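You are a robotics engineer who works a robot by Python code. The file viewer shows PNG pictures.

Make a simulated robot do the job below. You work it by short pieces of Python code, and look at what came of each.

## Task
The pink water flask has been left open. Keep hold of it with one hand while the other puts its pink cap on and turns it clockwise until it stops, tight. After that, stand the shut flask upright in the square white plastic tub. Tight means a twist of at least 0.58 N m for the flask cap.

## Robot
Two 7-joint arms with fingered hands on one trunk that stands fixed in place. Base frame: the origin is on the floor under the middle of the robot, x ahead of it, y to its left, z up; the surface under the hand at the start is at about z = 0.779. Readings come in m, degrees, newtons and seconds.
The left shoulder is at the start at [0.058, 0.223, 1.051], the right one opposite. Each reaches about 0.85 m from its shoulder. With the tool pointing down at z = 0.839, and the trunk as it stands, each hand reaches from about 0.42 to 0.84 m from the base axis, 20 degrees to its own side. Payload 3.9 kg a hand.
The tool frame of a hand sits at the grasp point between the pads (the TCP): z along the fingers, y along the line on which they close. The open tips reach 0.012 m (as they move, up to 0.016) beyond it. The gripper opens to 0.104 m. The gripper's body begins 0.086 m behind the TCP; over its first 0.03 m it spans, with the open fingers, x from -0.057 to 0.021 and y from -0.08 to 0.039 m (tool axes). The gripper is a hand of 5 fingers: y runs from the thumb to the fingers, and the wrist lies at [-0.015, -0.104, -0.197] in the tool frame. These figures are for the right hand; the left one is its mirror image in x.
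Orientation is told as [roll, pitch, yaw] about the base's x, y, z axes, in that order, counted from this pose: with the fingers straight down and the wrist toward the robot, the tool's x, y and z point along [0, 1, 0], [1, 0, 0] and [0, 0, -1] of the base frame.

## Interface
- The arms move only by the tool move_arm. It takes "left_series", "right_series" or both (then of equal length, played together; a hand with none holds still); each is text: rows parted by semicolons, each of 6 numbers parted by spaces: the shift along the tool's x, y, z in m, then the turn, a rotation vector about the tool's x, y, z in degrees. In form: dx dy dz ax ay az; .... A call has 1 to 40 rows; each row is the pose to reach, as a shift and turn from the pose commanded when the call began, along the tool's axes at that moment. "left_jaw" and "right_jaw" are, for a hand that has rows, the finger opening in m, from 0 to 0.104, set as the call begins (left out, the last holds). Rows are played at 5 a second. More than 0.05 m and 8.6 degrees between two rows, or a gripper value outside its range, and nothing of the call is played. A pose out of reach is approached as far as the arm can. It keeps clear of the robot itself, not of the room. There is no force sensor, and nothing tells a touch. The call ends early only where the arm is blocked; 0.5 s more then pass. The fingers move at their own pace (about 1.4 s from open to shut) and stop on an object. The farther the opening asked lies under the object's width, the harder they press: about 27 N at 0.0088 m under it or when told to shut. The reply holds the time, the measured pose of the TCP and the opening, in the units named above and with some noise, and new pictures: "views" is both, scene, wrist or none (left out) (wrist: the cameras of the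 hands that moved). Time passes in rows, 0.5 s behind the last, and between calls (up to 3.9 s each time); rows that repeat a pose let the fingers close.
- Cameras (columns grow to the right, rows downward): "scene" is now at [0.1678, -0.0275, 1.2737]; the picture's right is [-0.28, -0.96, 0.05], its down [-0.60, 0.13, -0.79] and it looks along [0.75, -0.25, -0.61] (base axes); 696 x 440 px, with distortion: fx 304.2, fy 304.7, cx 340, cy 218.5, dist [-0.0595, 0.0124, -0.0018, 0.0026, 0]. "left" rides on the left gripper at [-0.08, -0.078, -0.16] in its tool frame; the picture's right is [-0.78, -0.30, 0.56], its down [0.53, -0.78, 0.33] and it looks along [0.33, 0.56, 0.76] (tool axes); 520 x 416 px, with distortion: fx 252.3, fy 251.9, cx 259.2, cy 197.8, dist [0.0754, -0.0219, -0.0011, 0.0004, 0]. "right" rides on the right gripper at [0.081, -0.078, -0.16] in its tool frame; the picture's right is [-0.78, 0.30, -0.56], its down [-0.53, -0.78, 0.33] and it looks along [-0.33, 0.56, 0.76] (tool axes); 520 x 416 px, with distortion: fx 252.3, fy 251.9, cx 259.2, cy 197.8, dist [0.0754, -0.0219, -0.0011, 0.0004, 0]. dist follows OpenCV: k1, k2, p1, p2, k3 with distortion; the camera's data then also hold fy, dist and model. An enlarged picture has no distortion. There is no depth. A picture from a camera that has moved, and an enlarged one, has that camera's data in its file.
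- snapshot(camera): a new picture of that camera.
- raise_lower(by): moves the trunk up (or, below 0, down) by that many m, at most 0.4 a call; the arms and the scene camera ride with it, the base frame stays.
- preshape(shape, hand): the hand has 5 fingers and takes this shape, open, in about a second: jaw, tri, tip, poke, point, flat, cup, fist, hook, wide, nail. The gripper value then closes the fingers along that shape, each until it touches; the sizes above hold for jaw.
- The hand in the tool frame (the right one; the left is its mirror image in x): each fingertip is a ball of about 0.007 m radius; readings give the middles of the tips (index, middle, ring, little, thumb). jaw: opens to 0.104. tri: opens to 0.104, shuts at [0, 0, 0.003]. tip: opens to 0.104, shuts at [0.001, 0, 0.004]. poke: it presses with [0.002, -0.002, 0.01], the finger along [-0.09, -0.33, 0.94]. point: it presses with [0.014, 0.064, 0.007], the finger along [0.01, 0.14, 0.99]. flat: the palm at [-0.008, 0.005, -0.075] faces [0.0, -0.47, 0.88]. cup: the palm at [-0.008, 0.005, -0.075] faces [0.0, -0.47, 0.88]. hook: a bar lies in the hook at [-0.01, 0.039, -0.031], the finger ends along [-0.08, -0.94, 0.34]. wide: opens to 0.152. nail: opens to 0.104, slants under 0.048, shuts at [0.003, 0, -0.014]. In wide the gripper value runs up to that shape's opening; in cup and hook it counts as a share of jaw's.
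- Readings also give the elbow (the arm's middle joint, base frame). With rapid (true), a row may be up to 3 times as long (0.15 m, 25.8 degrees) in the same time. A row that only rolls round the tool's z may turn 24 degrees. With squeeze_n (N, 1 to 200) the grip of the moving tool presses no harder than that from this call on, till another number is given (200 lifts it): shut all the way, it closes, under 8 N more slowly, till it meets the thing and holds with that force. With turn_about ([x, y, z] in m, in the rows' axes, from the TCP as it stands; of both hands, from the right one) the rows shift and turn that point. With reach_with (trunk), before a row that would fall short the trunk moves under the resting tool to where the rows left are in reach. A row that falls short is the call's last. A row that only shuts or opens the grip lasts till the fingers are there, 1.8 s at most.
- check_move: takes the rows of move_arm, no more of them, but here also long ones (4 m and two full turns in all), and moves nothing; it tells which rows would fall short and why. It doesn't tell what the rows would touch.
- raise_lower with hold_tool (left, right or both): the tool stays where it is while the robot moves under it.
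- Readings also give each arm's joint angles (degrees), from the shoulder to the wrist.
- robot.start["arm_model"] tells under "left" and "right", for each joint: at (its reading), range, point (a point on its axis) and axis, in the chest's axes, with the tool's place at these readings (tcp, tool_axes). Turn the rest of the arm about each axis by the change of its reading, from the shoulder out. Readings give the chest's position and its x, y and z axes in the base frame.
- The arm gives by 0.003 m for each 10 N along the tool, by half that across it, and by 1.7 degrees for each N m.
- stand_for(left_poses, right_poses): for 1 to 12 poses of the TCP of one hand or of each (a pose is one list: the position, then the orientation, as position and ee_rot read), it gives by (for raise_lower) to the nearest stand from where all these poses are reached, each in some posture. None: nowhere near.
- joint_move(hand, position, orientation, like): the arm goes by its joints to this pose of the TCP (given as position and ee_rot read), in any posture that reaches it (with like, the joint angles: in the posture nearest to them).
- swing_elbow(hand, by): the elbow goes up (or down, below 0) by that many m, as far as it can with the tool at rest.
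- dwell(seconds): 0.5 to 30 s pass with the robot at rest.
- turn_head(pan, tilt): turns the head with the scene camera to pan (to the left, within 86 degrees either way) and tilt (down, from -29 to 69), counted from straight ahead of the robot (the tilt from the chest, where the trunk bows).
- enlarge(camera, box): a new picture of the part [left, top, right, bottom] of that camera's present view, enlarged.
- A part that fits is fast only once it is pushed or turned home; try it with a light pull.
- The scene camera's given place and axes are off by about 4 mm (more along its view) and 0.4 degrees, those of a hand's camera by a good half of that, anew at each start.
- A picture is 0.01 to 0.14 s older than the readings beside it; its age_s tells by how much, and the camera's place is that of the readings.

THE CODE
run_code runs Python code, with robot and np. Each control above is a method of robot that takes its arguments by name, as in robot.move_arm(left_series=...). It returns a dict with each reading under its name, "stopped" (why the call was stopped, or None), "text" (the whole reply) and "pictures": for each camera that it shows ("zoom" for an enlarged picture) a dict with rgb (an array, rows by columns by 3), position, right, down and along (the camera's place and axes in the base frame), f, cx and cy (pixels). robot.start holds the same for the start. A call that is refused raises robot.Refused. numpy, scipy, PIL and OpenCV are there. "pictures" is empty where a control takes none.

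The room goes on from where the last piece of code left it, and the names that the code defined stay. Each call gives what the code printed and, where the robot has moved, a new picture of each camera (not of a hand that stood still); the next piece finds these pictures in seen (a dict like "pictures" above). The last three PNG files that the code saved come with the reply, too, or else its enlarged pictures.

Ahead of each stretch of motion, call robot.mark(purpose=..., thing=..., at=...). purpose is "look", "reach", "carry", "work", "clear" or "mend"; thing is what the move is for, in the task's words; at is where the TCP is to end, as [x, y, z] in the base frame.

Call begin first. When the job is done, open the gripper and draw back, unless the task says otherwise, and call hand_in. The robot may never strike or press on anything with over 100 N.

Request:
begin()

```text
The code runs in /workdir/runs/start0.
time_s: 0.0
left_position: [0.5587, 0.097, 1.0573]
left_ee_rot: [0.1, 0.1, 0.1]
left_grip_width: 0.1037
left_shape: jaw
left_fingertips: [[-0.006, 0.0582, 0.0023], [0.011, 0.0591, 0.004], [0.0283, 0.0601, 0.0007], [0.0433, 0.0568, -0.0185], [0.0, -0.0583, 0.0018]]
left_joint angles: [96.7, 19.6, -45.8, 94.6, 50.7, -115.3, 50.8]
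left_elbow: [0.372, 0.3186, 1.0484]
right_position: [0.4515, -0.3324, 1.0632]
right_ee_rot: [0.1, 0.1, 0.1]
right_grip_width: 0.1035
right_shape: jaw
right_fingertips: [[0.0056, 0.0585, 0.0032], [-0.0108, 0.0592, 0.0042], [-0.0277, 0.059, 0.0003], [-0.0429, 0.0576, -0.0194], [-0.0009, -0.0584, 0.0018]]
right_joint angles: [84.8, 58.6, -24.5, 114.0, 73.5, -115.3, 37.0]
right_elbow: [0.2358, -0.4988, 1.024]
trunk travel left (down, up): [-0.175, 0.216]
chest position: [0.0211, -0.0012, 1.057]
chest axes: [[0.9857, 0.0006, -0.1686], [-0.0004, 1.0, 0.0012], [0.1686, -0.0011, 0.9857]]
head pan, tilt: [-16.4, 28.3]
at 0 s; pictures: scene, right, left
```

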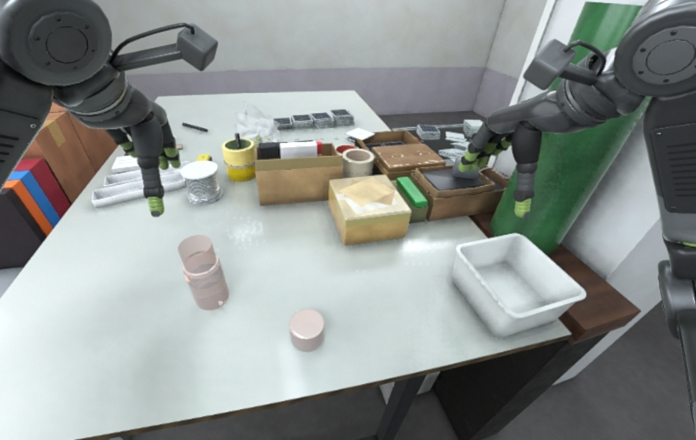

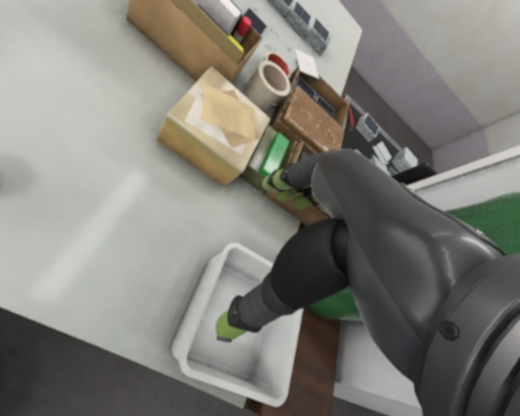

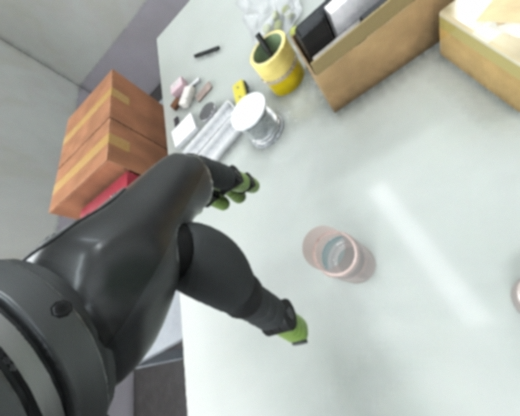

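```python
import json
print(robot.start.keys())
print(robot.start['text'])
for k,v in robot.start['pictures'].items():
    print(k,{a:(b if a!='rgb' else b.shape) for a,b in v.items()})
print(robot.start['arm_model'])
z1=robot.enlarge(camera='scene',box=[150,220,260,320])
z2=robot.enlarge(camera='scene',box=[270,295,350,365])
z3=robot.enlarge(camera='left',box=[290,200,390,300])
for z in (z1,z2,z3):
    print({a:(b if a!='rgb' else b.shape) for a,b in z['pictures']['zoom'].items()})
```

```text
dict_keys(['stopped', 'text', 'time_s', 'left_position', 'left_ee_rot', 'left_grip_width', 'left_shape', 'left_fingertips', 'left_joint angles', 'left_elbow', 'right_position', 'right_ee_rot', 'right_grip_width', 'right_shape', 'right_fingertips', 'right_joint angles', 'right_elbow', 'trunk travel left (down, up)', 'chest position', 'chest axes', 'head pan, tilt', 'pictures', 'arm_model'])
time_s: 0.0
left_position: [0.5587, 0.097, 1.0573]
left_ee_rot: [0.1, 0.1, 0.1]
left_grip_width: 0.1037
left_shape: jaw
left_fingertips: [[-0.006, 0.0582, 0.0023], [0.011, 0.0591, 0.004], [0.0283, 0.0601, 0.0007], [0.0433, 0.0568, -0.0185], [0.0, -0.0583, 0.0018]]
left_joint angles: [96.7, 19.6, -45.8, 94.6, 50.7, -115.3, 50.8]
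left_elbow: [0.372, 0.3186, 1.0484]
right_position: [0.4515, -0.3324, 1.0632]
right_ee_rot: [0.1, 0.1, 0.1]
right_grip_width: 0.1035
right_shape: jaw
right_fingertips: [[0.0056, 0.0585, 0.0032], [-0.0108, 0.0592, 0.0042], [-0.0277, 0.059, 0.0003], [-0.0429, 0.0576, -0.0194], [-0.0009, -0.0584, 0.0018]]
right_joint angles: [84.8, 58.6, -24.5, 114.0, 73.5, -115.3, 37.0]
right_elbow: [0.2358, -0.4988, 1.024]
trunk travel left (down, up): [-0.175, 0.216]
chest position: [0.0211, -0.0012, 1.057]
chest axes: [[0.9857, 0.0006, -0.1686], [-0.0004, 1.0, 0.0012], [0.1686, -0.0011, 0.9857]]
head pan, tilt: [-16.4, 28.3]
scene {'position': array([ 0.1678, -0.0275,  1.2737]), 'right': array([-0.2772, -0.9597,  0.0464]), 'down': array([-0.5975,  0.1344, -0.7905]), 'along': array([ 0.7524, -0.2469, -0.6107]), 'f': 304.2, 'cx': 340.0, 'cy': 218.5, 'fy': 304.7, 'dist': array([-0.0595,  0.0124, -0.0018,  0.0026,  0.    ]), 'model': 'radial', 'age_s': 0.135, 'rgb': (440, 696, 3)}
right {'position': array([ 0.3729, -0.2526,  1.2228]), 'right': array([ 0.2974, -0.7757,  0.5566]), 'down': array([-0.7762, -0.5359, -0.332 ]), 'along': array([ 0.5559, -0.3334, -0.7615]), 'f': 252.3, 'cx': 259.2, 'cy': 197.8, 'fy': 251.9, 'dist': array([ 0.0754, -0.0219, -0.0011,  0.0004,  0.    ]), 'model': 'radial', 'age_s': 0.126, 'rgb': (416, 520, 3)}
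left {'position': array([0.4803, 0.0167, 1.2169]), 'right': array([-0.2954, -0.7756, -0.558 ]), 'down': array([-0.7784,  0.534 , -0.33  ]), 'along': array([ 0.5538,  0.3369, -0.7614]), 'f': 252.3, 'cx': 259.2, 'cy': 197.8, 'fy': 251.9, 'dist': array([ 0.0754, -0.0219, -0.0011,  0.0004,  0.    ]), 'model': 'radial', 'age_s': 0.133, 'rgb': (416, 520, 3)}
{'left': {'at': [96.69, 19.58, -45.81, 94.56, 50.71, -115.33, 50.81], 'range': [[-66.0, 170.0], [-23.0, 147.0], [-147.0, 147.0], [2.0, 144.0], [-164.0, 164.0], [-115.0, 115.0], [-172.0, 172.0]], 'point': [[0.0377, 0.1548, 0.0002], [0.0377, 0.2243, 0.0001], [0.1297, 0.2572, 0.011], [0.3473, 0.3206, 0.051], [0.3741, 0.2585, 0.1231], [0.3907, 0.1148, 0.2692], [0.4308, 0.1147, 0.2315]], 'axis': [[-0.0002, -1.0, 0.0012], [-0.1186, 0.0012, 0.9929], [-0.9356, -0.3351, -0.1113], [0.3169, -0.6576, -0.6835], [-0.0809, 0.6992, -0.7103], [-0.5306, -0.6335, -0.5631], [-0.728, 0.0004, 0.6856]], 'slides': [False, False, False, False, False, False, False], 'tcp': [0.527, 0.0996, 0.0924], 'tool_axes': [[-0.0011, 1.0, -0.0017], [0.9856, 0.0014, 0.1688], [0.1688, -0.0015, -0.9856]]}, 'right': {'at': [84.84, 58.64, -24.46, 114.02, 73.49, -115.27, 36.98], 'range': [[-66.0, 170.0], [-23.0, 147.0], [-147.0, 147.0], [2.0, 144.0], [-164.0, 164.0], [-115.0, 115.0], [-172.0, 172.0]], 'point': [[0.0377, -0.1523, 0.0005], [0.0376, -0.2218, 0.0006], [0.0886, -0.3057, -0.0038], [0.2161, -0.4973, 0.0035], [0.2468, -0.4583, 0.0889], [0.2847, -0.3462, 0.2571], [0.3247, -0.3462, 0.2194]], 'axis': [[-0.0002, -1.0, 0.0012], [-0.0879, -0.0012, -0.9961], [0.5182, -0.8541, -0.0447], [-0.7379, -0.473, 0.4814], [0.1839, 0.5454, 0.8178], [0.4128, -0.7979, 0.4393], [0.7281, -0.0006, -0.6854]], 'slides': [False, False, False, False, False, False, False], 'tcp': [0.4209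, -0.3314, 0.0803], 'tool_axes': [[-0.0006, 1.0, -0.0016], [0.9856, 0.0009, 0.169], [0.169, -0.0014, -0.9856]]}}
{'position': array([ 0.1678, -0.0275,  1.2737]), 'right': array([-0.2772, -0.9597,  0.0464]), 'down': array([-0.5975,  0.1344, -0.7905]), 'along': array([ 0.7524, -0.2469, -0.6107]), 'f': 1294.1, 'cx': 938.0, 'cy': -6.5, 'age_s': 0.135, 'rgb': (441, 696, 3)}
{'position': array([ 0.1678, -0.0275,  1.2737]), 'right': array([-0.2772, -0.9597,  0.0464]), 'down': array([-0.5975,  0.1344, -0.7905]), 'along': array([ 0.7524, -0.2469, -0.6107]), 'f': 1846.6, 'cx': 535.0, 'cy': -465.9, 'age_s': 0.135, 'rgb': (441, 696, 3)}
{'position': array([0.4803, 0.0167, 1.2169]), 'right': array([-0.2954, -0.7756, -0.558 ]), 'down': array([-0.7784,  0.534 , -0.33  ]), 'along': array([ 0.5538,  0.3369, -0.7614]), 'f': 1063.2, 'cx': -74.8, 'cy': -9.3, 'age_s': 0.133, 'rgb': (417, 520, 3)}
at 0 s; pictures: 002_zoom.png, 003_zoom.png, 004_zoom.png
```

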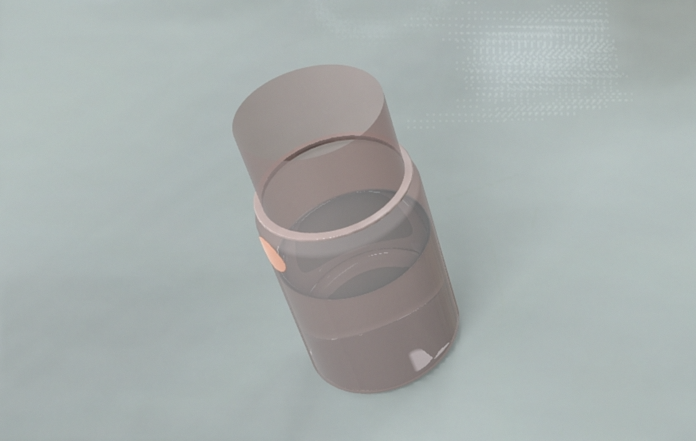

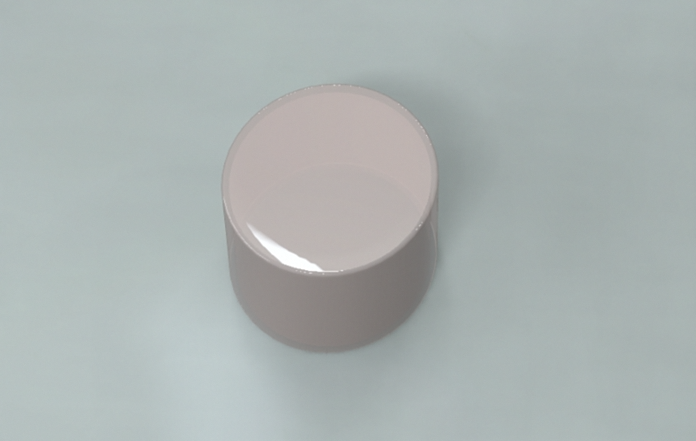

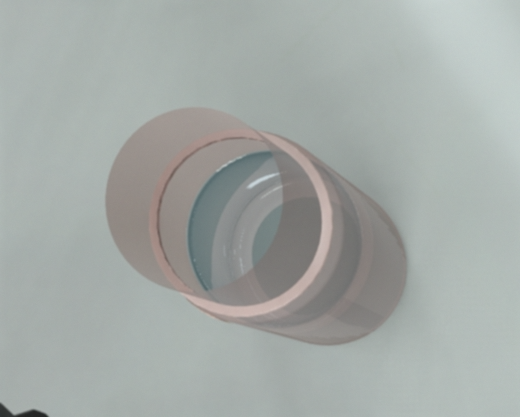

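```python
import cv2
from PIL import Image, ImageDraw
from scipy.spatial.transform import Rotation as Rot
from scipy.optimize import least_squares
def proj(c,P):
    P=np.atleast_2d(P)-c['position']
    x=P@c['right'];y=P@c['down'];z=P@c['along']
    x=x/z;y=y/z
    if 'dist' in c and c['dist'] is not None:
        k1,k2,p1,p2,k3=c['dist'];r2=x*x+y*y
        f=1+k1*r2+k2*r2*r2+k3*r2**3
        x,y=x*f+2*p1*x*y+p2*(r2+2*x*x), y*f+p1*(r2+2*y*y)+2*p2*x*y
    return np.stack([c['f']*x+c['cx'],c.get('fy',c['f'])*y+c['cy']],1)
def ray(c,uv):
    uv=np.atleast_2d(np.array(uv,float))
    K=np.array([[c['f'],0,c['cx']],[0,c.get('fy',c['f']),c['cy']],[0,0,1]])
    d=np.array(c['dist']) if 'dist' in c and c['dist'] is not None else np.zeros(5)
    n=cv2.undistortPoints(uv.reshape(-1,1,2),K,d).reshape(-1,2)
    r=n[:,:1]*c['right']+n[:,1:]*c['down']+c['along']
    return r/np.linalg.norm(r,axis=1,keepdims=True)
def onz(c,uv,z):
    r=ray(c,uv);t=(z-c['position'][2])/r[:,2]
    return c['position']+r*t[:,None]
def fitcirc(P):
    A=np.c_[2*P[:,:2],np.ones(len(P))];b=(P[:,:2]**2).sum(1)
    s=np.linalg.lstsq(A,b,rcond=None)[0];r=np.sqrt(s[2]+s[0]**2+s[1]**2)
    return s[:2],r,np.std(np.linalg.norm(P[:,:2]-s[:2],axis=1))
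Z1=z1['pictures']['zoom'];Z2=z2['pictures']['zoom'];Z3=z3['pictures']['zoom']
def show(c,name,s=2,circles=[],pts=[],enh=True):
    a=c['rgb'].astype(float)
    if enh:
        lo,hi=np.percentile(a,0.5),np.percentile(a,99.5);a=np.clip((a-lo)/(hi-lo),0,1)*255
    im=Image.fromarray(a.astype(np.uint8)).resize((a.shape[1]*s,a.shape[0]*s),Image.BICUBIC)
    d=ImageDraw.Draw(im)
    th=np.linspace(0,2*np.pi,90)
    for (x,y,z,r) in circles:
        p=(proj(c,np.c_[x+r*np.cos(th),y+r*np.sin(th),z+0*th])+0.5)*s
        for q in p: d.ellipse([q[0]-1,q[1]-1,q[0]+1,q[1]+1],fill=(0,0,255))
    for P in pts:
        q=(proj(c,P)[0]+0.5)*s; d.ellipse([q[0]-3,q[1]-3,q[0]+3,q[1]+3],fill=(255,0,0))
    im.save(name)
rimS=[(233,126),(240,103),(270,78),(310,66),(345,65),(372,75),(385,97),(378,121),(340,147),(300,158),(260,156)]
rimL=[(106,200),(115,160),(150,121),(195,107),(240,119),(272,155),(283,198),(270,247),(236,282),(160,284),(120,250)]
for z in (0.87,0.88,0.89,0.90,0.91,0.92,0.93):
    print(z,fitcirc(onz(Z1,rimS,z)),fitcirc(onz(Z3,rimL,z)))
botS=[(315,368),(335,386),(365,392),(400,386),(435,365),(455,338),(459,315)]
botL=[(408,265),(400,300),(375,330),(330,345),(300,340)]
print(fitcirc(onz(Z1,botS,0.779)),fitcirc(onz(Z3,botL,0.779)))
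capT=[(222,190),(235,140),(280,96),(335,84),(390,96),(428,135),(438,180),(420,228),(375,262),(320,274),(265,259),(232,225)]
capB=[(232,290),(250,323),(285,345),(325,352),(370,342),(410,312),(432,275)]
print('capB',fitcirc(onz(Z2,capB,0.779)))
for z in (0.81,0.815,0.82,0.825,0.83): print(z,fitcirc(onz(Z2,capT,z)))
show(Z1,'a.png');show(Z3,'b.png');show(Z2,'c.png')
```

```text
0.87 (array([0.64565587, 0.10497151]), np.float64(0.03121259117945918), np.float64(0.0005714632750686724)) (array([0.59866195, 0.1054944 ]), np.float64(0.031056928035143726), np.float64(0.00020564465226698172))
0.88 (array([0.63381896, 0.10169008]), np.float64(0.030439428157915036), np.float64(0.0005573076328821459)) (array([0.59524996, 0.10293474]), np.float64(0.030161657696851026), np.float64(0.00019971658503530775))
0.89 (array([0.62198205, 0.09840864]), np.float64(0.02966626513638182), np.float64(0.000543151990695698)) (array([0.59183797, 0.10037509]), np.float64(0.029266387358568038), np.float64(0.00019378851780360476))
0.9 (array([0.61014515, 0.09512721]), np.float64(0.028893102114841914), np.float64(0.0005289963485092014)) (array([0.58842598, 0.09781544]), np.float64(0.028371117020281136), np.float64(0.00018786045057193695))
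0.91 (array([0.59830824, 0.09184577]), np.float64(0.0281199390933076), np.float64(0.0005148407063227035)) (array([0.58501399, 0.09525578]), np.float64(0.027475846681991635), np.float64(0.00018193238334025116))
0.92 (array([0.58647134, 0.08856434]), np.float64(0.027346776071770693), np.float64(0.0005006850641362151)) (array([0.581602  , 0.09269613]), np.float64(0.02658057634370691), np.float64(0.0001760043161085787))
0.93 (array([0.57463443, 0.0852829 ]), np.float64(0.026573613050238185), np.float64(0.00048652942194969397)) (array([0.57819001, 0.09013647]), np.float64(0.025685306005426112), np.float64(0.00017007624887689537))
(array([0.58925716, 0.0890565 ]), np.float64(0.031600042235200236), np.float64(0.0001048027677177222)) (array([0.58352098, 0.09320259]), np.float64(0.03203810223876864), np.float64(5.495398857435406e-05))
capB (array([ 0.46277609, -0.0749385 ]), np.float64(0.029970195477188637), np.float64(0.00022084372898915756))
0.81 (array([ 0.46786579, -0.07648975]), np.float64(0.030298589866230696), np.float64(0.00018964151826232089))
0.815 (array([ 0.46463024, -0.0759615 ]), np.float64(0.02997188520949204), np.float64(0.00018759664530284414))
0.82 (array([ 0.46139468, -0.07543325]), np.float64(0.029645180552747834), np.float64(0.0001855517723433575))
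0.825 (array([ 0.45815912, -0.074905  ]), np.float64(0.02931847589600684), np.float64(0.0001835068993838725))
0.83 (array([ 0.45492356, -0.07437675]), np.float64(0.028991771239263026), np.float64(0.0001814620264244002))
at 0 s; pictures: a.png, b.png, c.png
```

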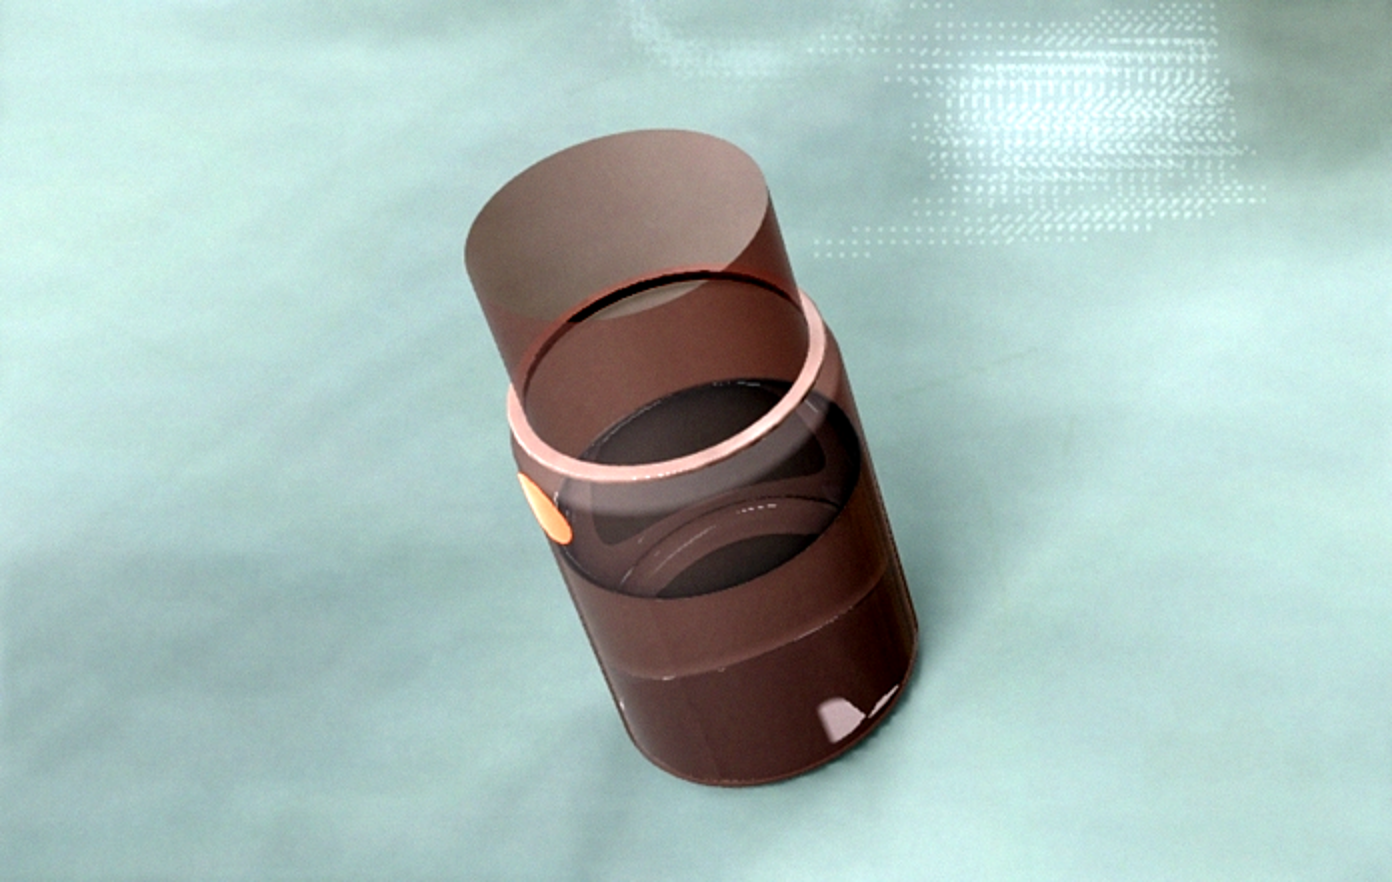

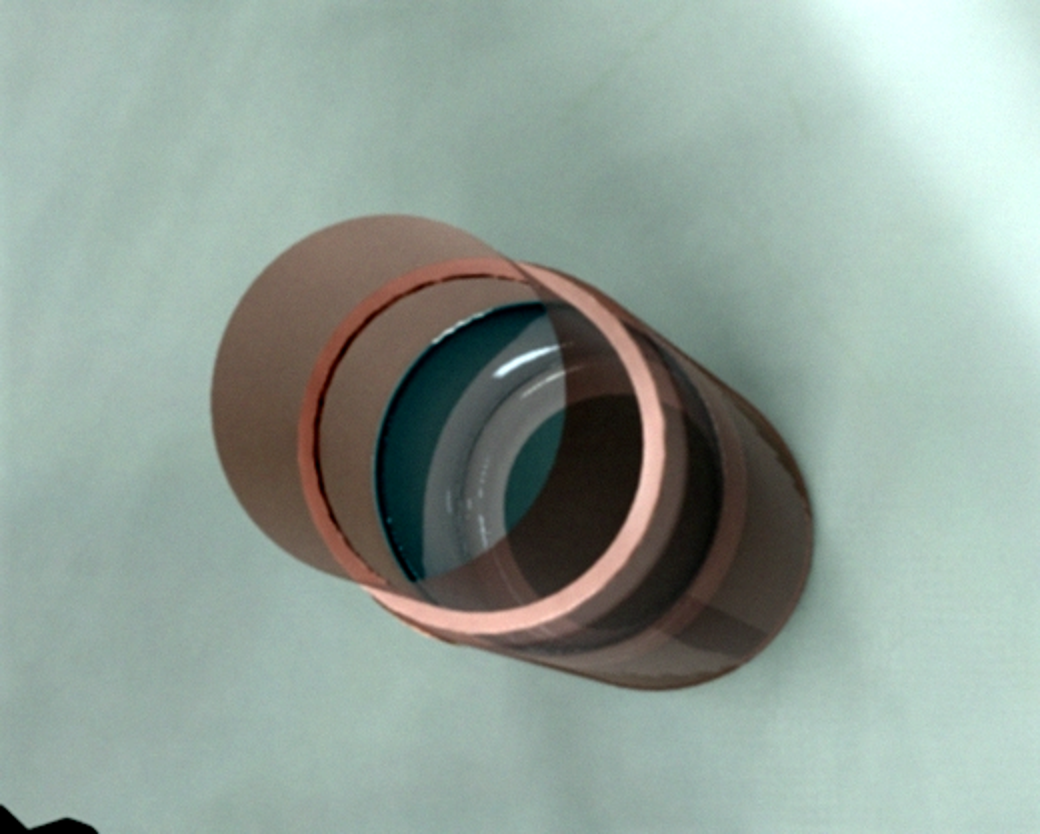

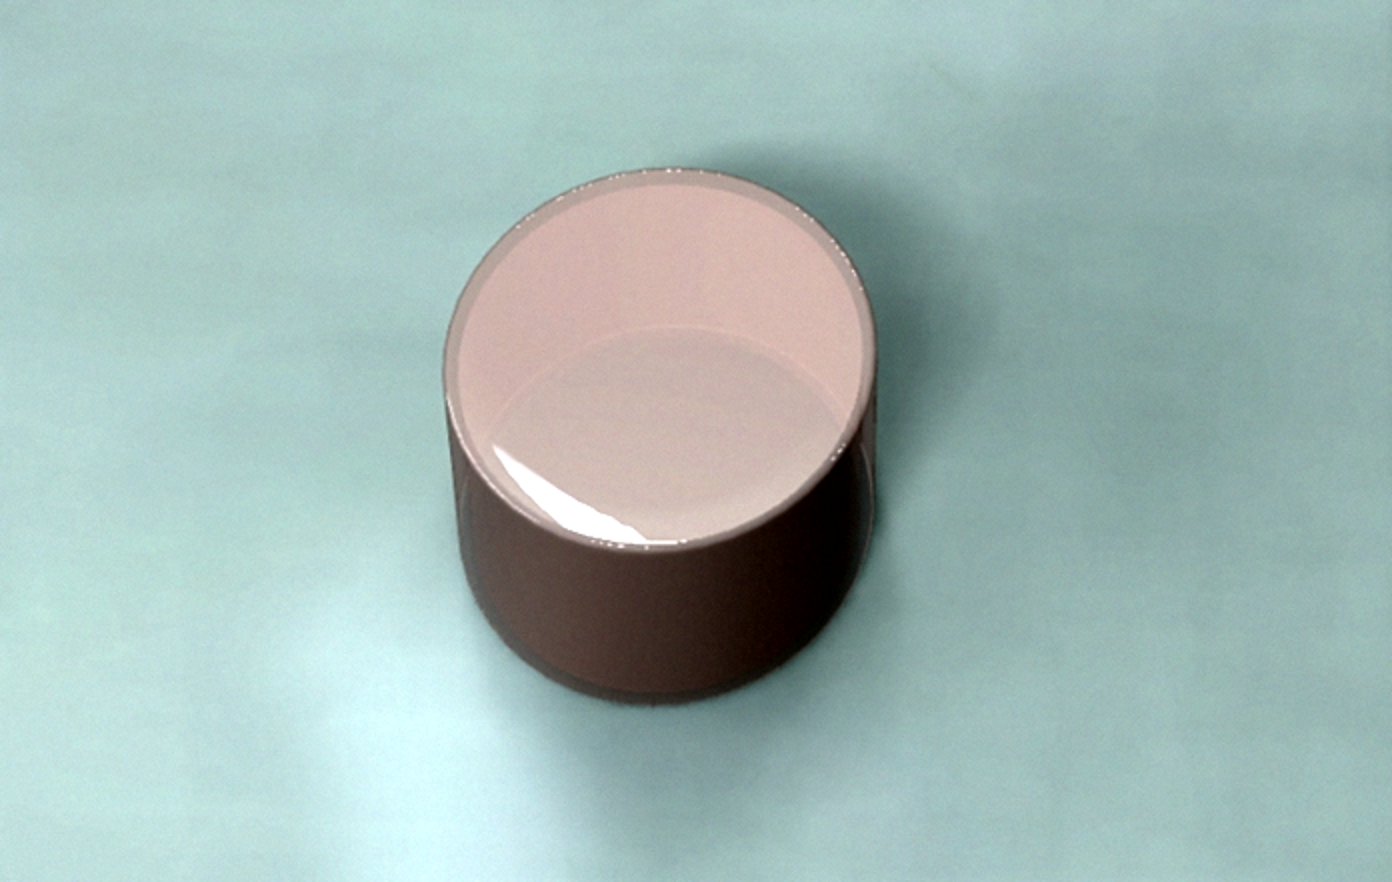

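```python
z4=robot.enlarge(camera='scene',box=[282,303,334,355]);Z4=z4['pictures']['zoom']
show(Z4,'a.png',circles=[(0.4628,-0.0752,0.779,0.0298),(0.4628,-0.0752,0.818,0.0298)])
z5=robot.enlarge(camera='left',box=[470,260,520,330]);Z5=z5['pictures']['zoom']
show(Z5,'b.png')
z6=robot.enlarge(camera='scene',box=[430,215,610,355]);Z6=z6['pictures']['zoom']
show(Z6,'c.png',enh=False)
arc=np.array([(490,435),(540,375),(600,340),(680,325),(750,335),(810,375),(848,425)])/2
for z in (0.779,0.783,0.787,0.79,0.8): print(z,fitcirc(onz(Z2,arc,z)))
```

```text
0.779 (array([ 0.46391981, -0.07611276]), np.float64(0.028317014009492134), np.float64(0.00016221714664423537))
0.783 (array([ 0.46152547, -0.0757197 ]), np.float64(0.02808805088834636), np.float64(0.0001609055060810552))
0.787 (array([ 0.45913114, -0.07532663]), np.float64(0.027859087767188904), np.float64(0.00015959386551793795))
0.79 (array([ 0.45733538, -0.07503183]), np.float64(0.02768736542631289), np.float64(0.00015861013509561002))
0.8 (array([ 0.45134954, -0.07404915]), np.float64(0.02711495762341054), np.float64(0.0001553310336878081))
at 0 s; pictures: a.png, b.png, c.png
```

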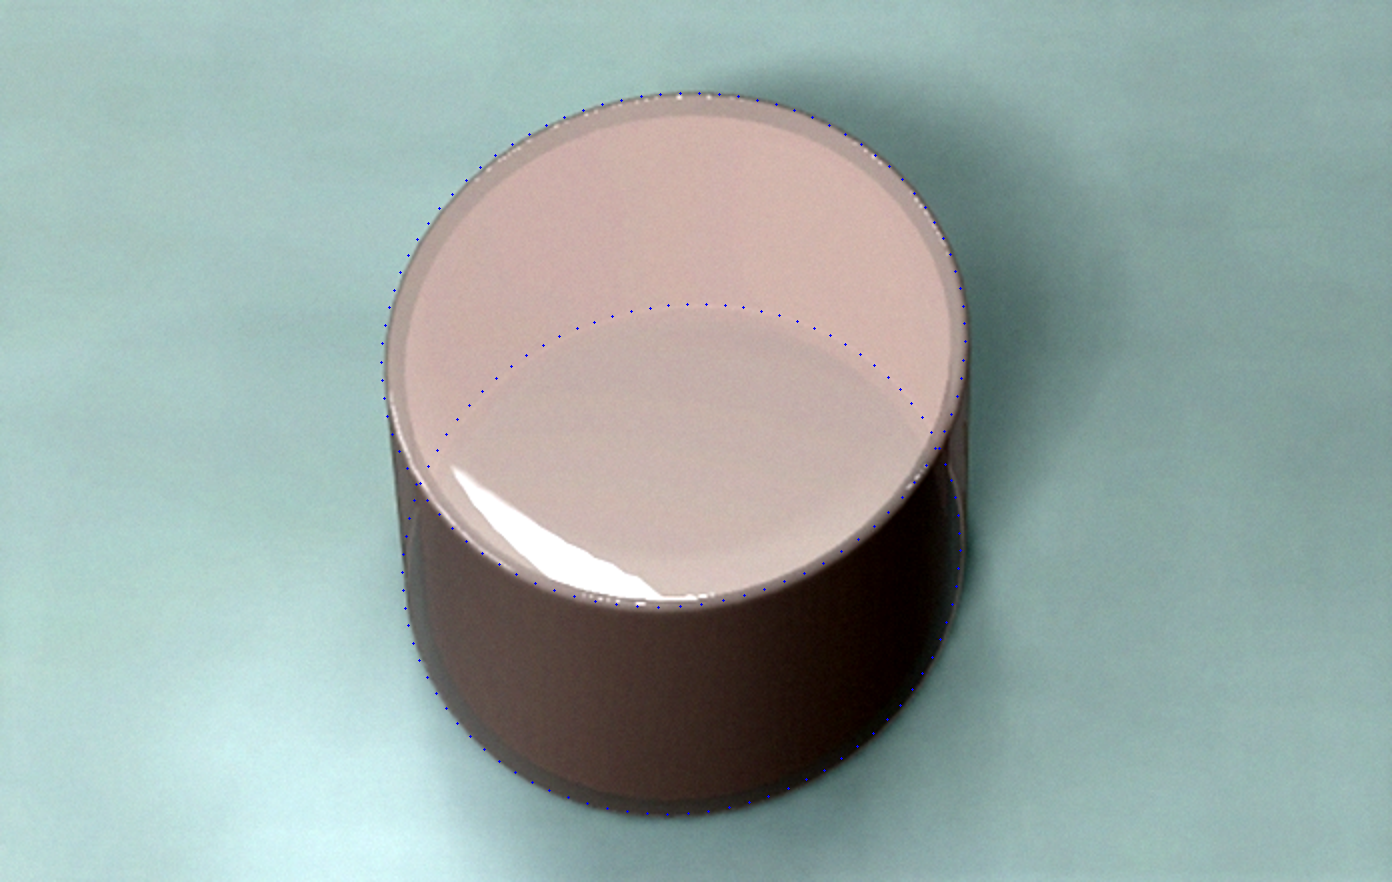

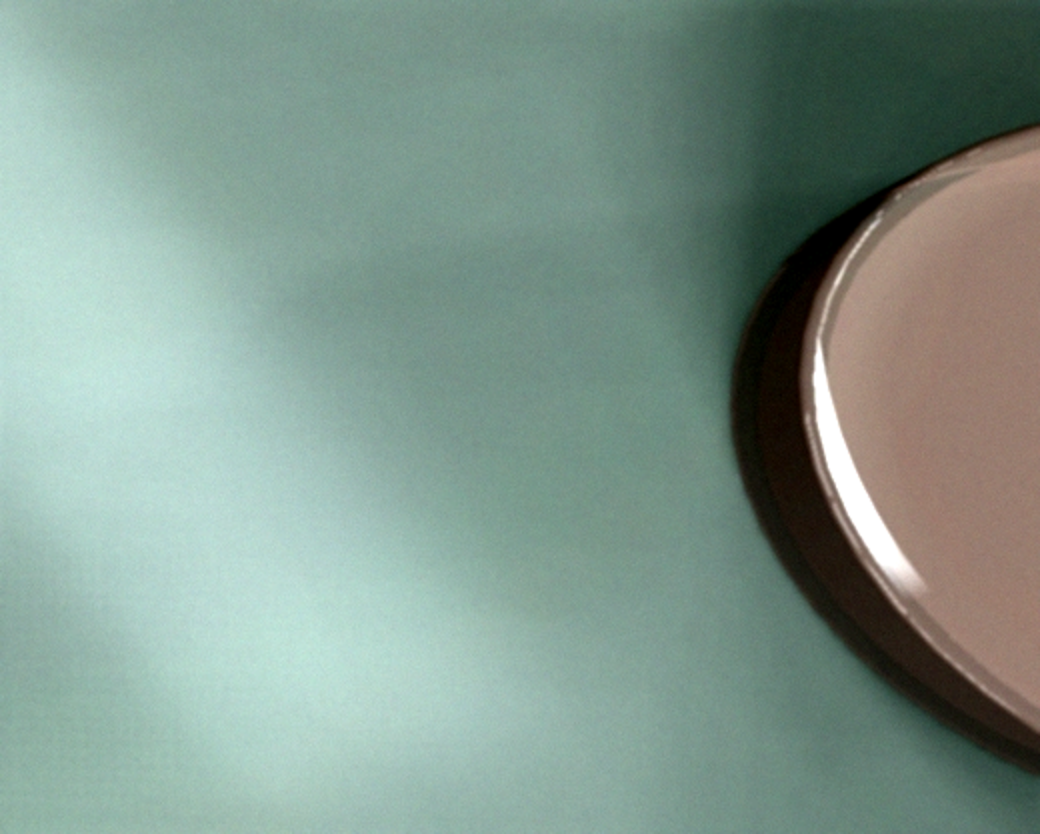

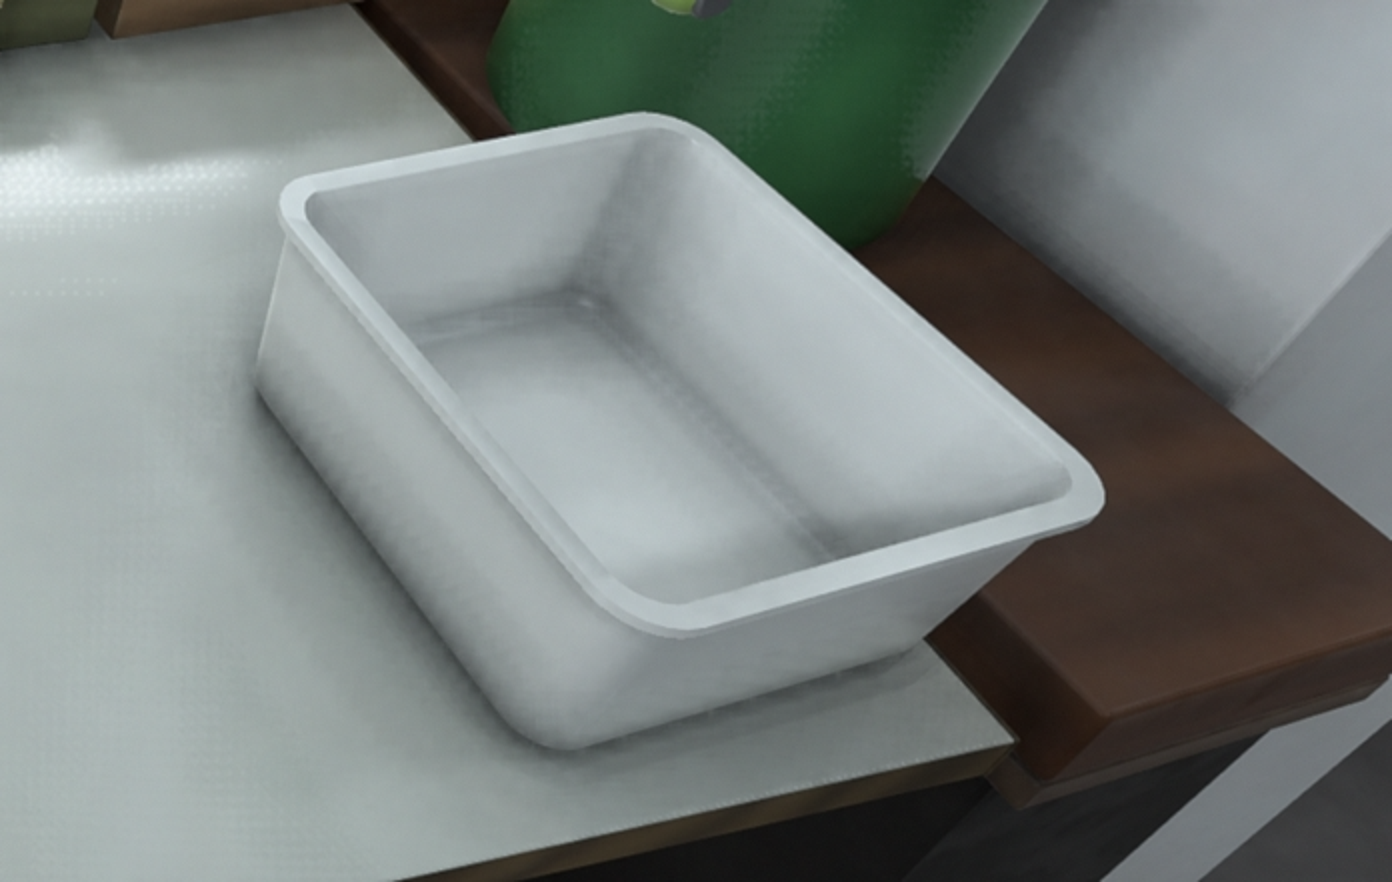

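```python
S0=robot.start['pictures']['scene'];R0=robot.start['pictures']['right'];L0=robot.start['pictures']['left']
def tri(cs,uvs):
    A=np.zeros((3,3));b=np.zeros(3)
    for c,uv in zip(cs,uvs):
        r=ray(c,uv)[0];M=np.eye(3)-np.outer(r,r);A+=M;b+=M@c['position']
    P=np.linalg.solve(A,b)
    return P,[float(np.linalg.norm(np.cross(P-c['position'],ray(c,uv)[0]))) for c,uv in zip(cs,uvs)]
np.set_printoptions(precision=4,suppress=True,linewidth=160)
rimT=np.array([(283,192),(660,112),(1103,505),(660,634)])/2
for z in (0.84,0.85,0.86,0.87):
    print(z,onz(Z6,rimT,z)[:,:2].ravel(), '|',onz(R0,[(230,243),(290,405),(173,355)],z)[:,:2].ravel())
print('bottom',onz(Z6,np.array([(258,385),(550,748),(925,640),(585,298)])/2,0.779))
print('table edge',onz(S0,[(90,438),(300,398),(570,337)],0.779))
ringS=np.array([(508,410),(530,455),(620,480),(720,460),(800,400),(826,335)])/2
ringL=np.array([(298,450),(340,330),(470,257),(600,300),(665,440),(620,570),(480,633),(370,590)])/2
for z in (0.87,0.875,0.88,0.885,0.89):
    print(z,fitcirc(onz(Z1,ringS,z)),fitcirc(onz(Z3,ringL,z)))
wS=np.array([(556,520),(590,585),(660,598),(780,560),(850,490),(858,440),(750,380),(640,410)])/2
for z in (0.83,0.84,0.85):
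    print('water',z,fitcirc(onz(Z1,wS,z)))
z7=robot.enlarge(camera='right',box=[150,230,330,416]);Z7=z7['pictures']['zoom']
show(Z7,'a.png',enh=False)
show(S0,'b.png',enh=False)
```

```text
0.84 [ 0.5508 -0.4206  0.5564 -0.5908  0.3685 -0.5894  0.3655 -0.421 ] | [ 0.5384 -0.3995  0.363  -0.5915  0.3683 -0.3863]
0.85 [ 0.542  -0.4115  0.5474 -0.5778  0.3639 -0.5765  0.3609 -0.4119] | [ 0.5341 -0.3957  0.3632 -0.5827  0.3684 -0.3828]
0.86 [ 0.5331 -0.4024  0.5384 -0.5648  0.3593 -0.5635  0.3563 -0.4029] | [ 0.5297 -0.3919  0.3635 -0.5738  0.3685 -0.3793]
0.87 [ 0.5243 -0.3934  0.5295 -0.5518  0.3547 -0.5505  0.3518 -0.3938] | [ 0.5254 -0.388   0.3637 -0.565   0.3687 -0.3758]
bottom [[ 0.5165 -0.4075  0.779 ]
 [ 0.3689 -0.414   0.779 ]
 [ 0.3696 -0.56    0.779 ]
 [ 0.5244 -0.5575  0.779 ]]
table edge [[ 0.3773  0.2486  0.779 ]
 [ 0.3617 -0.0435  0.779 ]
 [ 0.3302 -0.5492  0.779 ]]
0.87 (array([0.5957, 0.0913]), np.float64(0.03073799975527669), np.float64(0.00020884017841695906)) (array([0.5846, 0.0948]), np.float64(0.030336986711485596), np.float64(0.00023118099991922))
0.875 (array([0.5904, 0.0899]), np.float64(0.03035729626561453), np.float64(0.00020625360201843385)) (array([0.5831, 0.0937]), np.float64(0.029899728327047872), np.float64(0.00022784890133286132))
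0.88 (array([0.5851, 0.0884]), np.float64(0.02997659277595534), np.float64(0.00020366702561989362)) (array([0.5816, 0.0926]), np.float64(0.02946246994262336), np.float64(0.00022451680274655653))
0.885 (array([0.5798, 0.0869]), np.float64(0.029595889286302825), np.float64(0.00020108044922132254)) (array([0.5801, 0.0915]), np.float64(0.029025211558199485), np.float64(0.00022118470416023232))
0.89 (array([0.5745, 0.0854]), np.float64(0.029215185796634905), np.float64(0.00019849387282284872)) (array([0.5786, 0.0903]), np.float64(0.02858795317377621), np.float64(0.0002178526055738929))
water 0.83 (array([0.5997, 0.0926]), np.float64(0.030983234298409826), np.float64(0.0005120078054350563))
water 0.84 (array([0.59  , 0.0899]), np.float64(0.03028494188690958), np.float64(0.0005004683011430449))
water 0.85 (array([0.5803, 0.0872]), np.float64(0.029586649475410776), np.float64(0.0004889287968510861))
at 0 s; pictures: a.png, b.png
```

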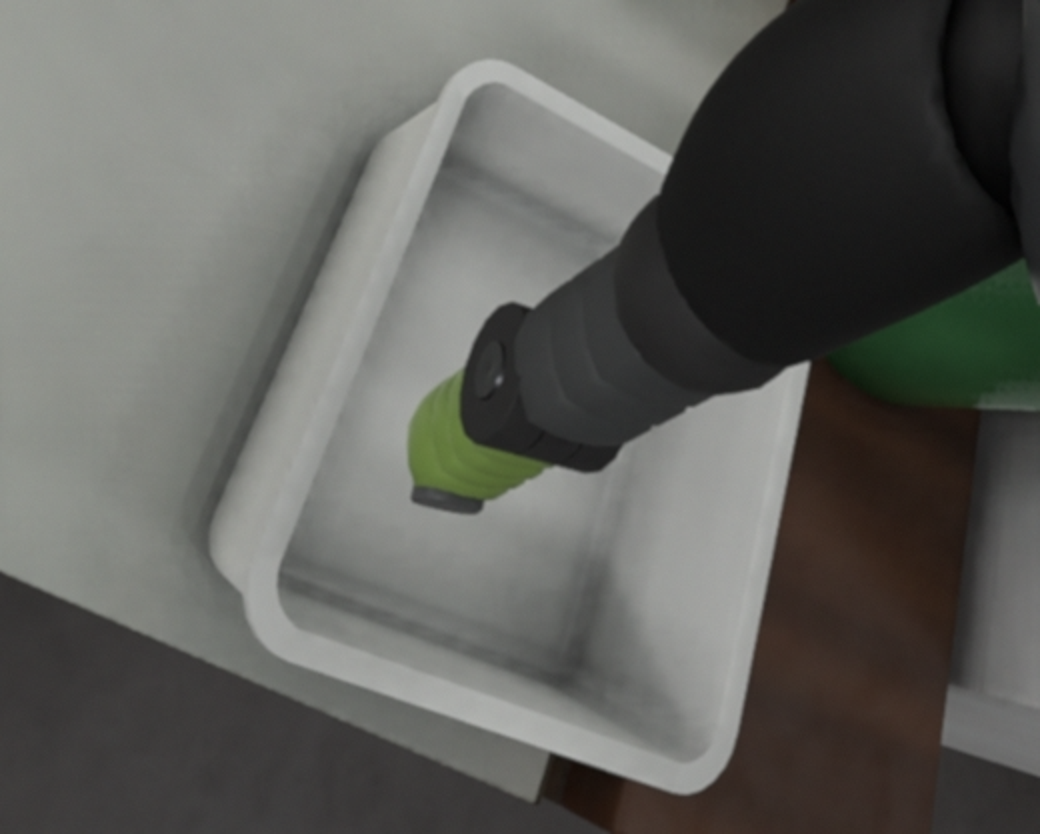

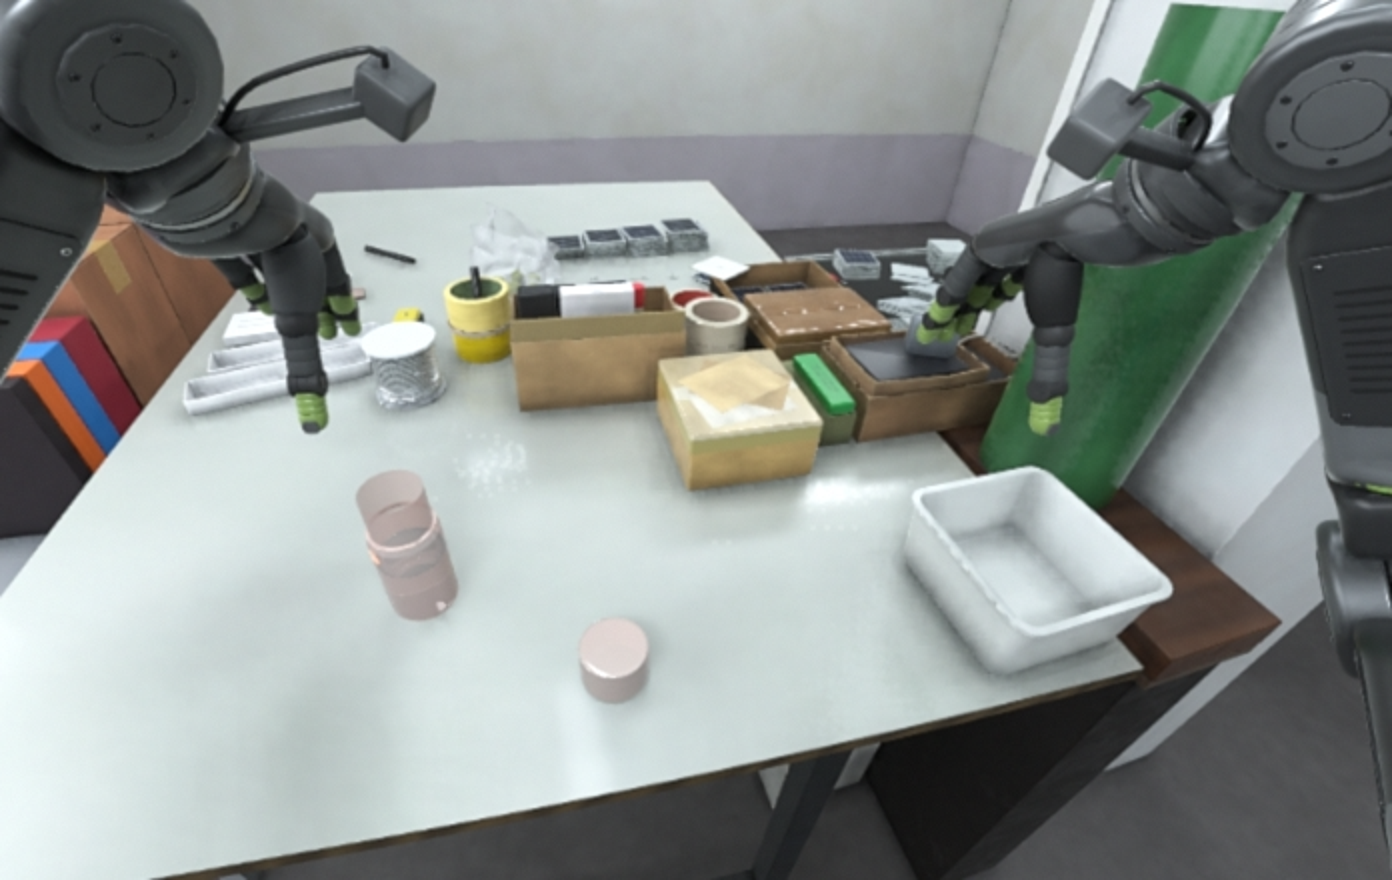

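```python
RB=np.array([[0,1,0],[1,0,0],[0,0,-1.]]).T
def Rrpy(rpy): return Rot.from_euler('xyz',rpy,degrees=True).as_matrix()@RB
def rpyR(R): return Rot.from_matrix(R@RB.T).as_euler('xyz',degrees=True)
def Rz(a): return Rot.from_euler('z',a,degrees=True).as_matrix()
def Rdown(yaw): return Rrpy([0,0,yaw])
def Rside(head,tilt):
    # left hand, index side up, fingers along heading, tipped down by tilt
    h=np.radians(head);t=np.radians(tilt)
    z=np.array([np.cos(h)*np.cos(t),np.sin(h)*np.cos(t),-np.sin(t)])
    y=np.array([-np.sin(h),np.cos(h),0]);x=np.cross(y,z)
    return np.c_[x,y,z]
cmd={h:(np.array(robot.start[h+'_position']),Rrpy(robot.start[h+'_ee_rot'])) for h in ('left','right')}
def rows(h,poses,base=None):
    p0,Q0=base if base is not None else cmd[h]
    out=[]
    for p,Q in poses:
        d=Q0.T@(np.array(p)-p0);w=Rot.from_matrix(Q0.T@Q).as_rotvec(degrees=True)
        out.append(' '.join('%.5f'%v for v in d)+' '+' '.join('%.3f'%v for v in w))
    return '; '.join(out)
F=np.array([0.5835,0.0915]);C=np.array([0.4628,-0.0752])
for head,tilt in ((-60,15),(-75,15),(-90,15),(-75,25)):
    Q=Rside(head,tilt);g=np.array([F[0],F[1],0.85])
    r=robot.check_move(left_series=rows('left',[(g-0.09*Q[:,2]+[0,0,0.02],Q),(g,Q)]))
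    print(head,tilt,rpyR(Q),r['text'])
ps=[(np.array([C[0],C[1],0.80]),Rdown(90)),(np.array([F[0],F[1],0.95]),Rdown(90))]+[(np.array([F[0],F[1],0.90]),Rdown(y)) for y in (90,100,110,120,130,90,60,30,0,-20,-30,-40,-50,-60,-70)]
print(robot.check_move(right_series=rows('right',ps))['text'])
```

```text
-60 15 [-75.   0.  30.] every row is in reach
left fingertips at the last pose, as now bent (base frame): [[0.634, 0.117, 0.856], [0.633, 0.121, 0.84], [0.63, 0.128, 0.824], [0.616, 0.146, 0.815], [0.531, 0.061, 0.851]]
-75 15 [-75.   0.  15.] every row is in reach
left fingertips at the last pose, as now bent (base frame): [[0.639, 0.103, 0.856], [0.639, 0.106, 0.84], [0.638, 0.115, 0.824], [0.629, 0.135, 0.815], [0.525, 0.075, 0.851]]
-90 15 [-75.   0.   0.] every row is in reach
left fingertips at the last pose, as now bent (base frame): [[0.64, 0.088, 0.856], [0.641, 0.091, 0.84], [0.642, 0.099, 0.824], [0.639, 0.122, 0.815], [0.523, 0.09, 0.851]]
-75 25 [-65.   0.  15.] every row is in reach
left fingertips at the last pose, as now bent (base frame): [[0.639, 0.102, 0.855], [0.638, 0.108, 0.84], [0.636, 0.119, 0.826], [0.628, 0.141, 0.82], [0.525, 0.075, 0.85]]
right hand would fall short: row 7, 11, 12, 13, 14, 15, 16, 17 (row 7: the arm is stretched; short by 0.002 m and 11.0 degrees; no clear posture reaches the last pose from here; it does with the tool turned by [10.0, -28.0, 0.0] degrees about the base axes; with reach_with the robot looks for a place from which the rows are in reach)
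right fingertips at the last pose, as now bent (base frame): [[0.608, 0.038, 0.897], [0.592, 0.031, 0.896], [0.576, 0.026, 0.9], [0.562, 0.022, 0.919], [0.562, 0.146, 0.898]]
at 0 s; pictures: scene
```

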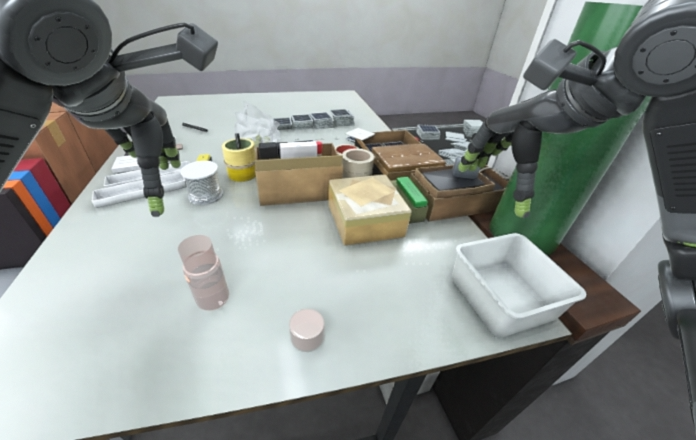

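```python
import re
def short(h,ps):
    t=robot.check_move(**{h+'_series':rows(h,ps)})['text'].split('\n')[0]
    return t
for P in ([0.5835,0.0915],[0.55,0.05],[0.52,0.02],[0.50,0.0],[0.48,-0.02],[0.48,-0.06]):
    ys=[90,100,110,120,130,140,150,160]
    ps=[(np.array([C[0],C[1],0.80]),Rdown(90)),(np.array([P[0],P[1],0.95]),Rdown(90))]+[(np.array([P[0],P[1],0.90]),Rdown(y)) for y in ys]
    print(P,'up',short('right',ps)[:200])
    ys=[60,30,20,10,0,-10,-20,-30,-40,-50,-60,-70]
    ps=[(np.array([C[0],C[1],0.80]),Rdown(90)),(np.array([P[0],P[1],0.95]),Rdown(90))]+[(np.array([P[0],P[1],0.90]),Rdown(y)) for y in ys]
    print(P,'dn',short('right',ps)[:200])
```

```text
[0.5835, 0.0915] up right hand would fall short: row 7, 8, 9, 10 (row 7: the arm is stretched; short by 0.002 m and 11.0 degrees; no clear posture reaches the last pose from here; it does with the tool turned by [13.0, -
[0.5835, 0.0915] dn right hand would fall short: row 6, 7, 8, 9, 10, 11, 12, 13, 14 (row 6: the arm would meet the other arm; short by 0.0 m and 11.0 degrees; no clear posture reaches the last pose from here; it does wit
[0.55, 0.05] up right hand would fall short: row 10 (row 10: joint 6 at its end (1 is at the shoulder); short by 0.002 m and 12.0 degrees; no clear posture reaches the last pose from here; it does with the tool turne
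[0.55, 0.05] dn right hand would fall short: row 10, 11, 12, 13, 14 (row 10: the arm would meet the other arm; short by 0.0 m and 9.0 degrees; the last pose is in reach with the trunk moved by 0.1 m; with reach_with 
[0.52, 0.02] up every row is in reach
[0.52, 0.02] dn right hand would fall short: row 13, 14 (row 13: the arm would meet the other arm; short by 0.0 m and 8.0 degrees; the last pose is in reach with the trunk moved by 0.1 m; with reach_with the robot lo
[0.5, 0.0] up every row is in reach
[0.5, 0.0] dn every row is in reach
[0.48, -0.02] up every row is in reach
[0.48, -0.02] dn every row is in reach
[0.48, -0.06] up every row is in reach
[0.48, -0.06] dn every row is in reach
at 0 s; pictures: scene
```

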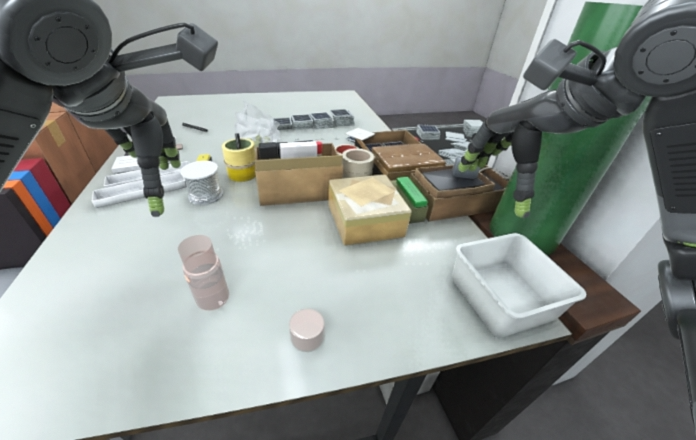

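```python
def both(P,ys,head=-80,tilt=15):
    Q=Rside(head,tilt);g=np.array([P[0],P[1],0.85])
    ps=[(np.array([C[0],C[1],0.80]),Rdown(90)),(np.array([P[0],P[1],0.95]),Rdown(90))]+[(np.array([P[0],P[1],0.90]),Rdown(y)) for y in ys]
    pl=[(g-0.09*Q[:,2]+[0,0,0.02],Q)]+[(g,Q)]*(len(ps)-1)
    return robot.check_move(left_series=rows('left',pl),right_series=rows('right',ps))['text'].split('\n')[0][:260]
for P in ([0.5835,0.0915],[0.55,0.05],[0.52,0.02]):
    print(P,both(P,[60,30,20,10,0,-10,-20,-30,-40,-50,-60,-70,-80,-90]))
    print(P,both(P,[100,110,115,120,125,130,140,150,160,170]))

AM=robot.start['arm_model']
def fk(h,q,chest=None):
    m=AM[h];p=np.array(m['tcp']);Q=np.array(m['tool_axes']).T
    pts=[np.array(x) for x in m['point']];ax=[np.array(a)/np.linalg.norm(a) for a in m['axis']]
    for i in range(7):
        Rr=Rot.from_rotvec(ax[i]*np.radians(q[i]-m['at'][i])).as_matrix();o=pts[i].copy()
        for j in range(i+1,7):
            pts[j]=o+Rr@(pts[j]-o);ax[j]=Rr@ax[j]
        p=o+Rr@(p-o);Q=Rr@Q
    ch=chest or robot.start
    A=np.array(ch['chest axes']).T;c=np.array(ch['chest position'])
    return c+A@p,A@Q,[c+A@x for x in pts]
print(fk('left',AM['left']['at']))
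```

```text
[0.5835, 0.0915] right hand would fall short: row 14, 15, 16 (row 14: joint 2 at its end (1 is at the shoulder); short by 0.002 m and 7.0 degrees; no clear posture reaches the last pose from here; with reach_with the robot looks for a place from which the rows are in reach)
[0.5835, 0.0915] right hand would fall short: row 7, 8, 9, 10, 11, 12 (row 7: the arm is stretched; short by 0.002 m and 6.0 degrees; no clear posture reaches the last pose from here; with reach_with the robot looks for a place from which the rows are in reach)
[0.55, 0.05] every row is in reach
[0.55, 0.05] right hand would fall short: row 11, 12 (row 11: joint 6 at its end (1 is at the shoulder); short by 0.002 m and 11.0 degrees; no clear posture reaches the last pose from here; it does with the tool turned by [17.0, -25.0, 0.0] degrees about the base axes; wit
[0.52, 0.02] every row is in reach
[0.52, 0.02] every row is in reach
(array([0.5561, 0.0986, 1.0593]), array([[-0.0018,  1.    ,  0.0002],
       [ 1.    ,  0.0018, -0.0003],
       [-0.0003,  0.0002, -1.    ]]), [array([0.0582, 0.1536, 1.051 ]), array([0.0582, 0.2231, 1.051 ]), array([0.1507, 0.2561, 1.0463]), array([0.3719, 0.3196, 1.0491]), array([0.4105, 0.2574, 1.1156]), array([0.4516, 0.1135, 1.2566]), array([0.4847, 0.1135, 1.2127])])
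at 0 s; pictures: scene
```

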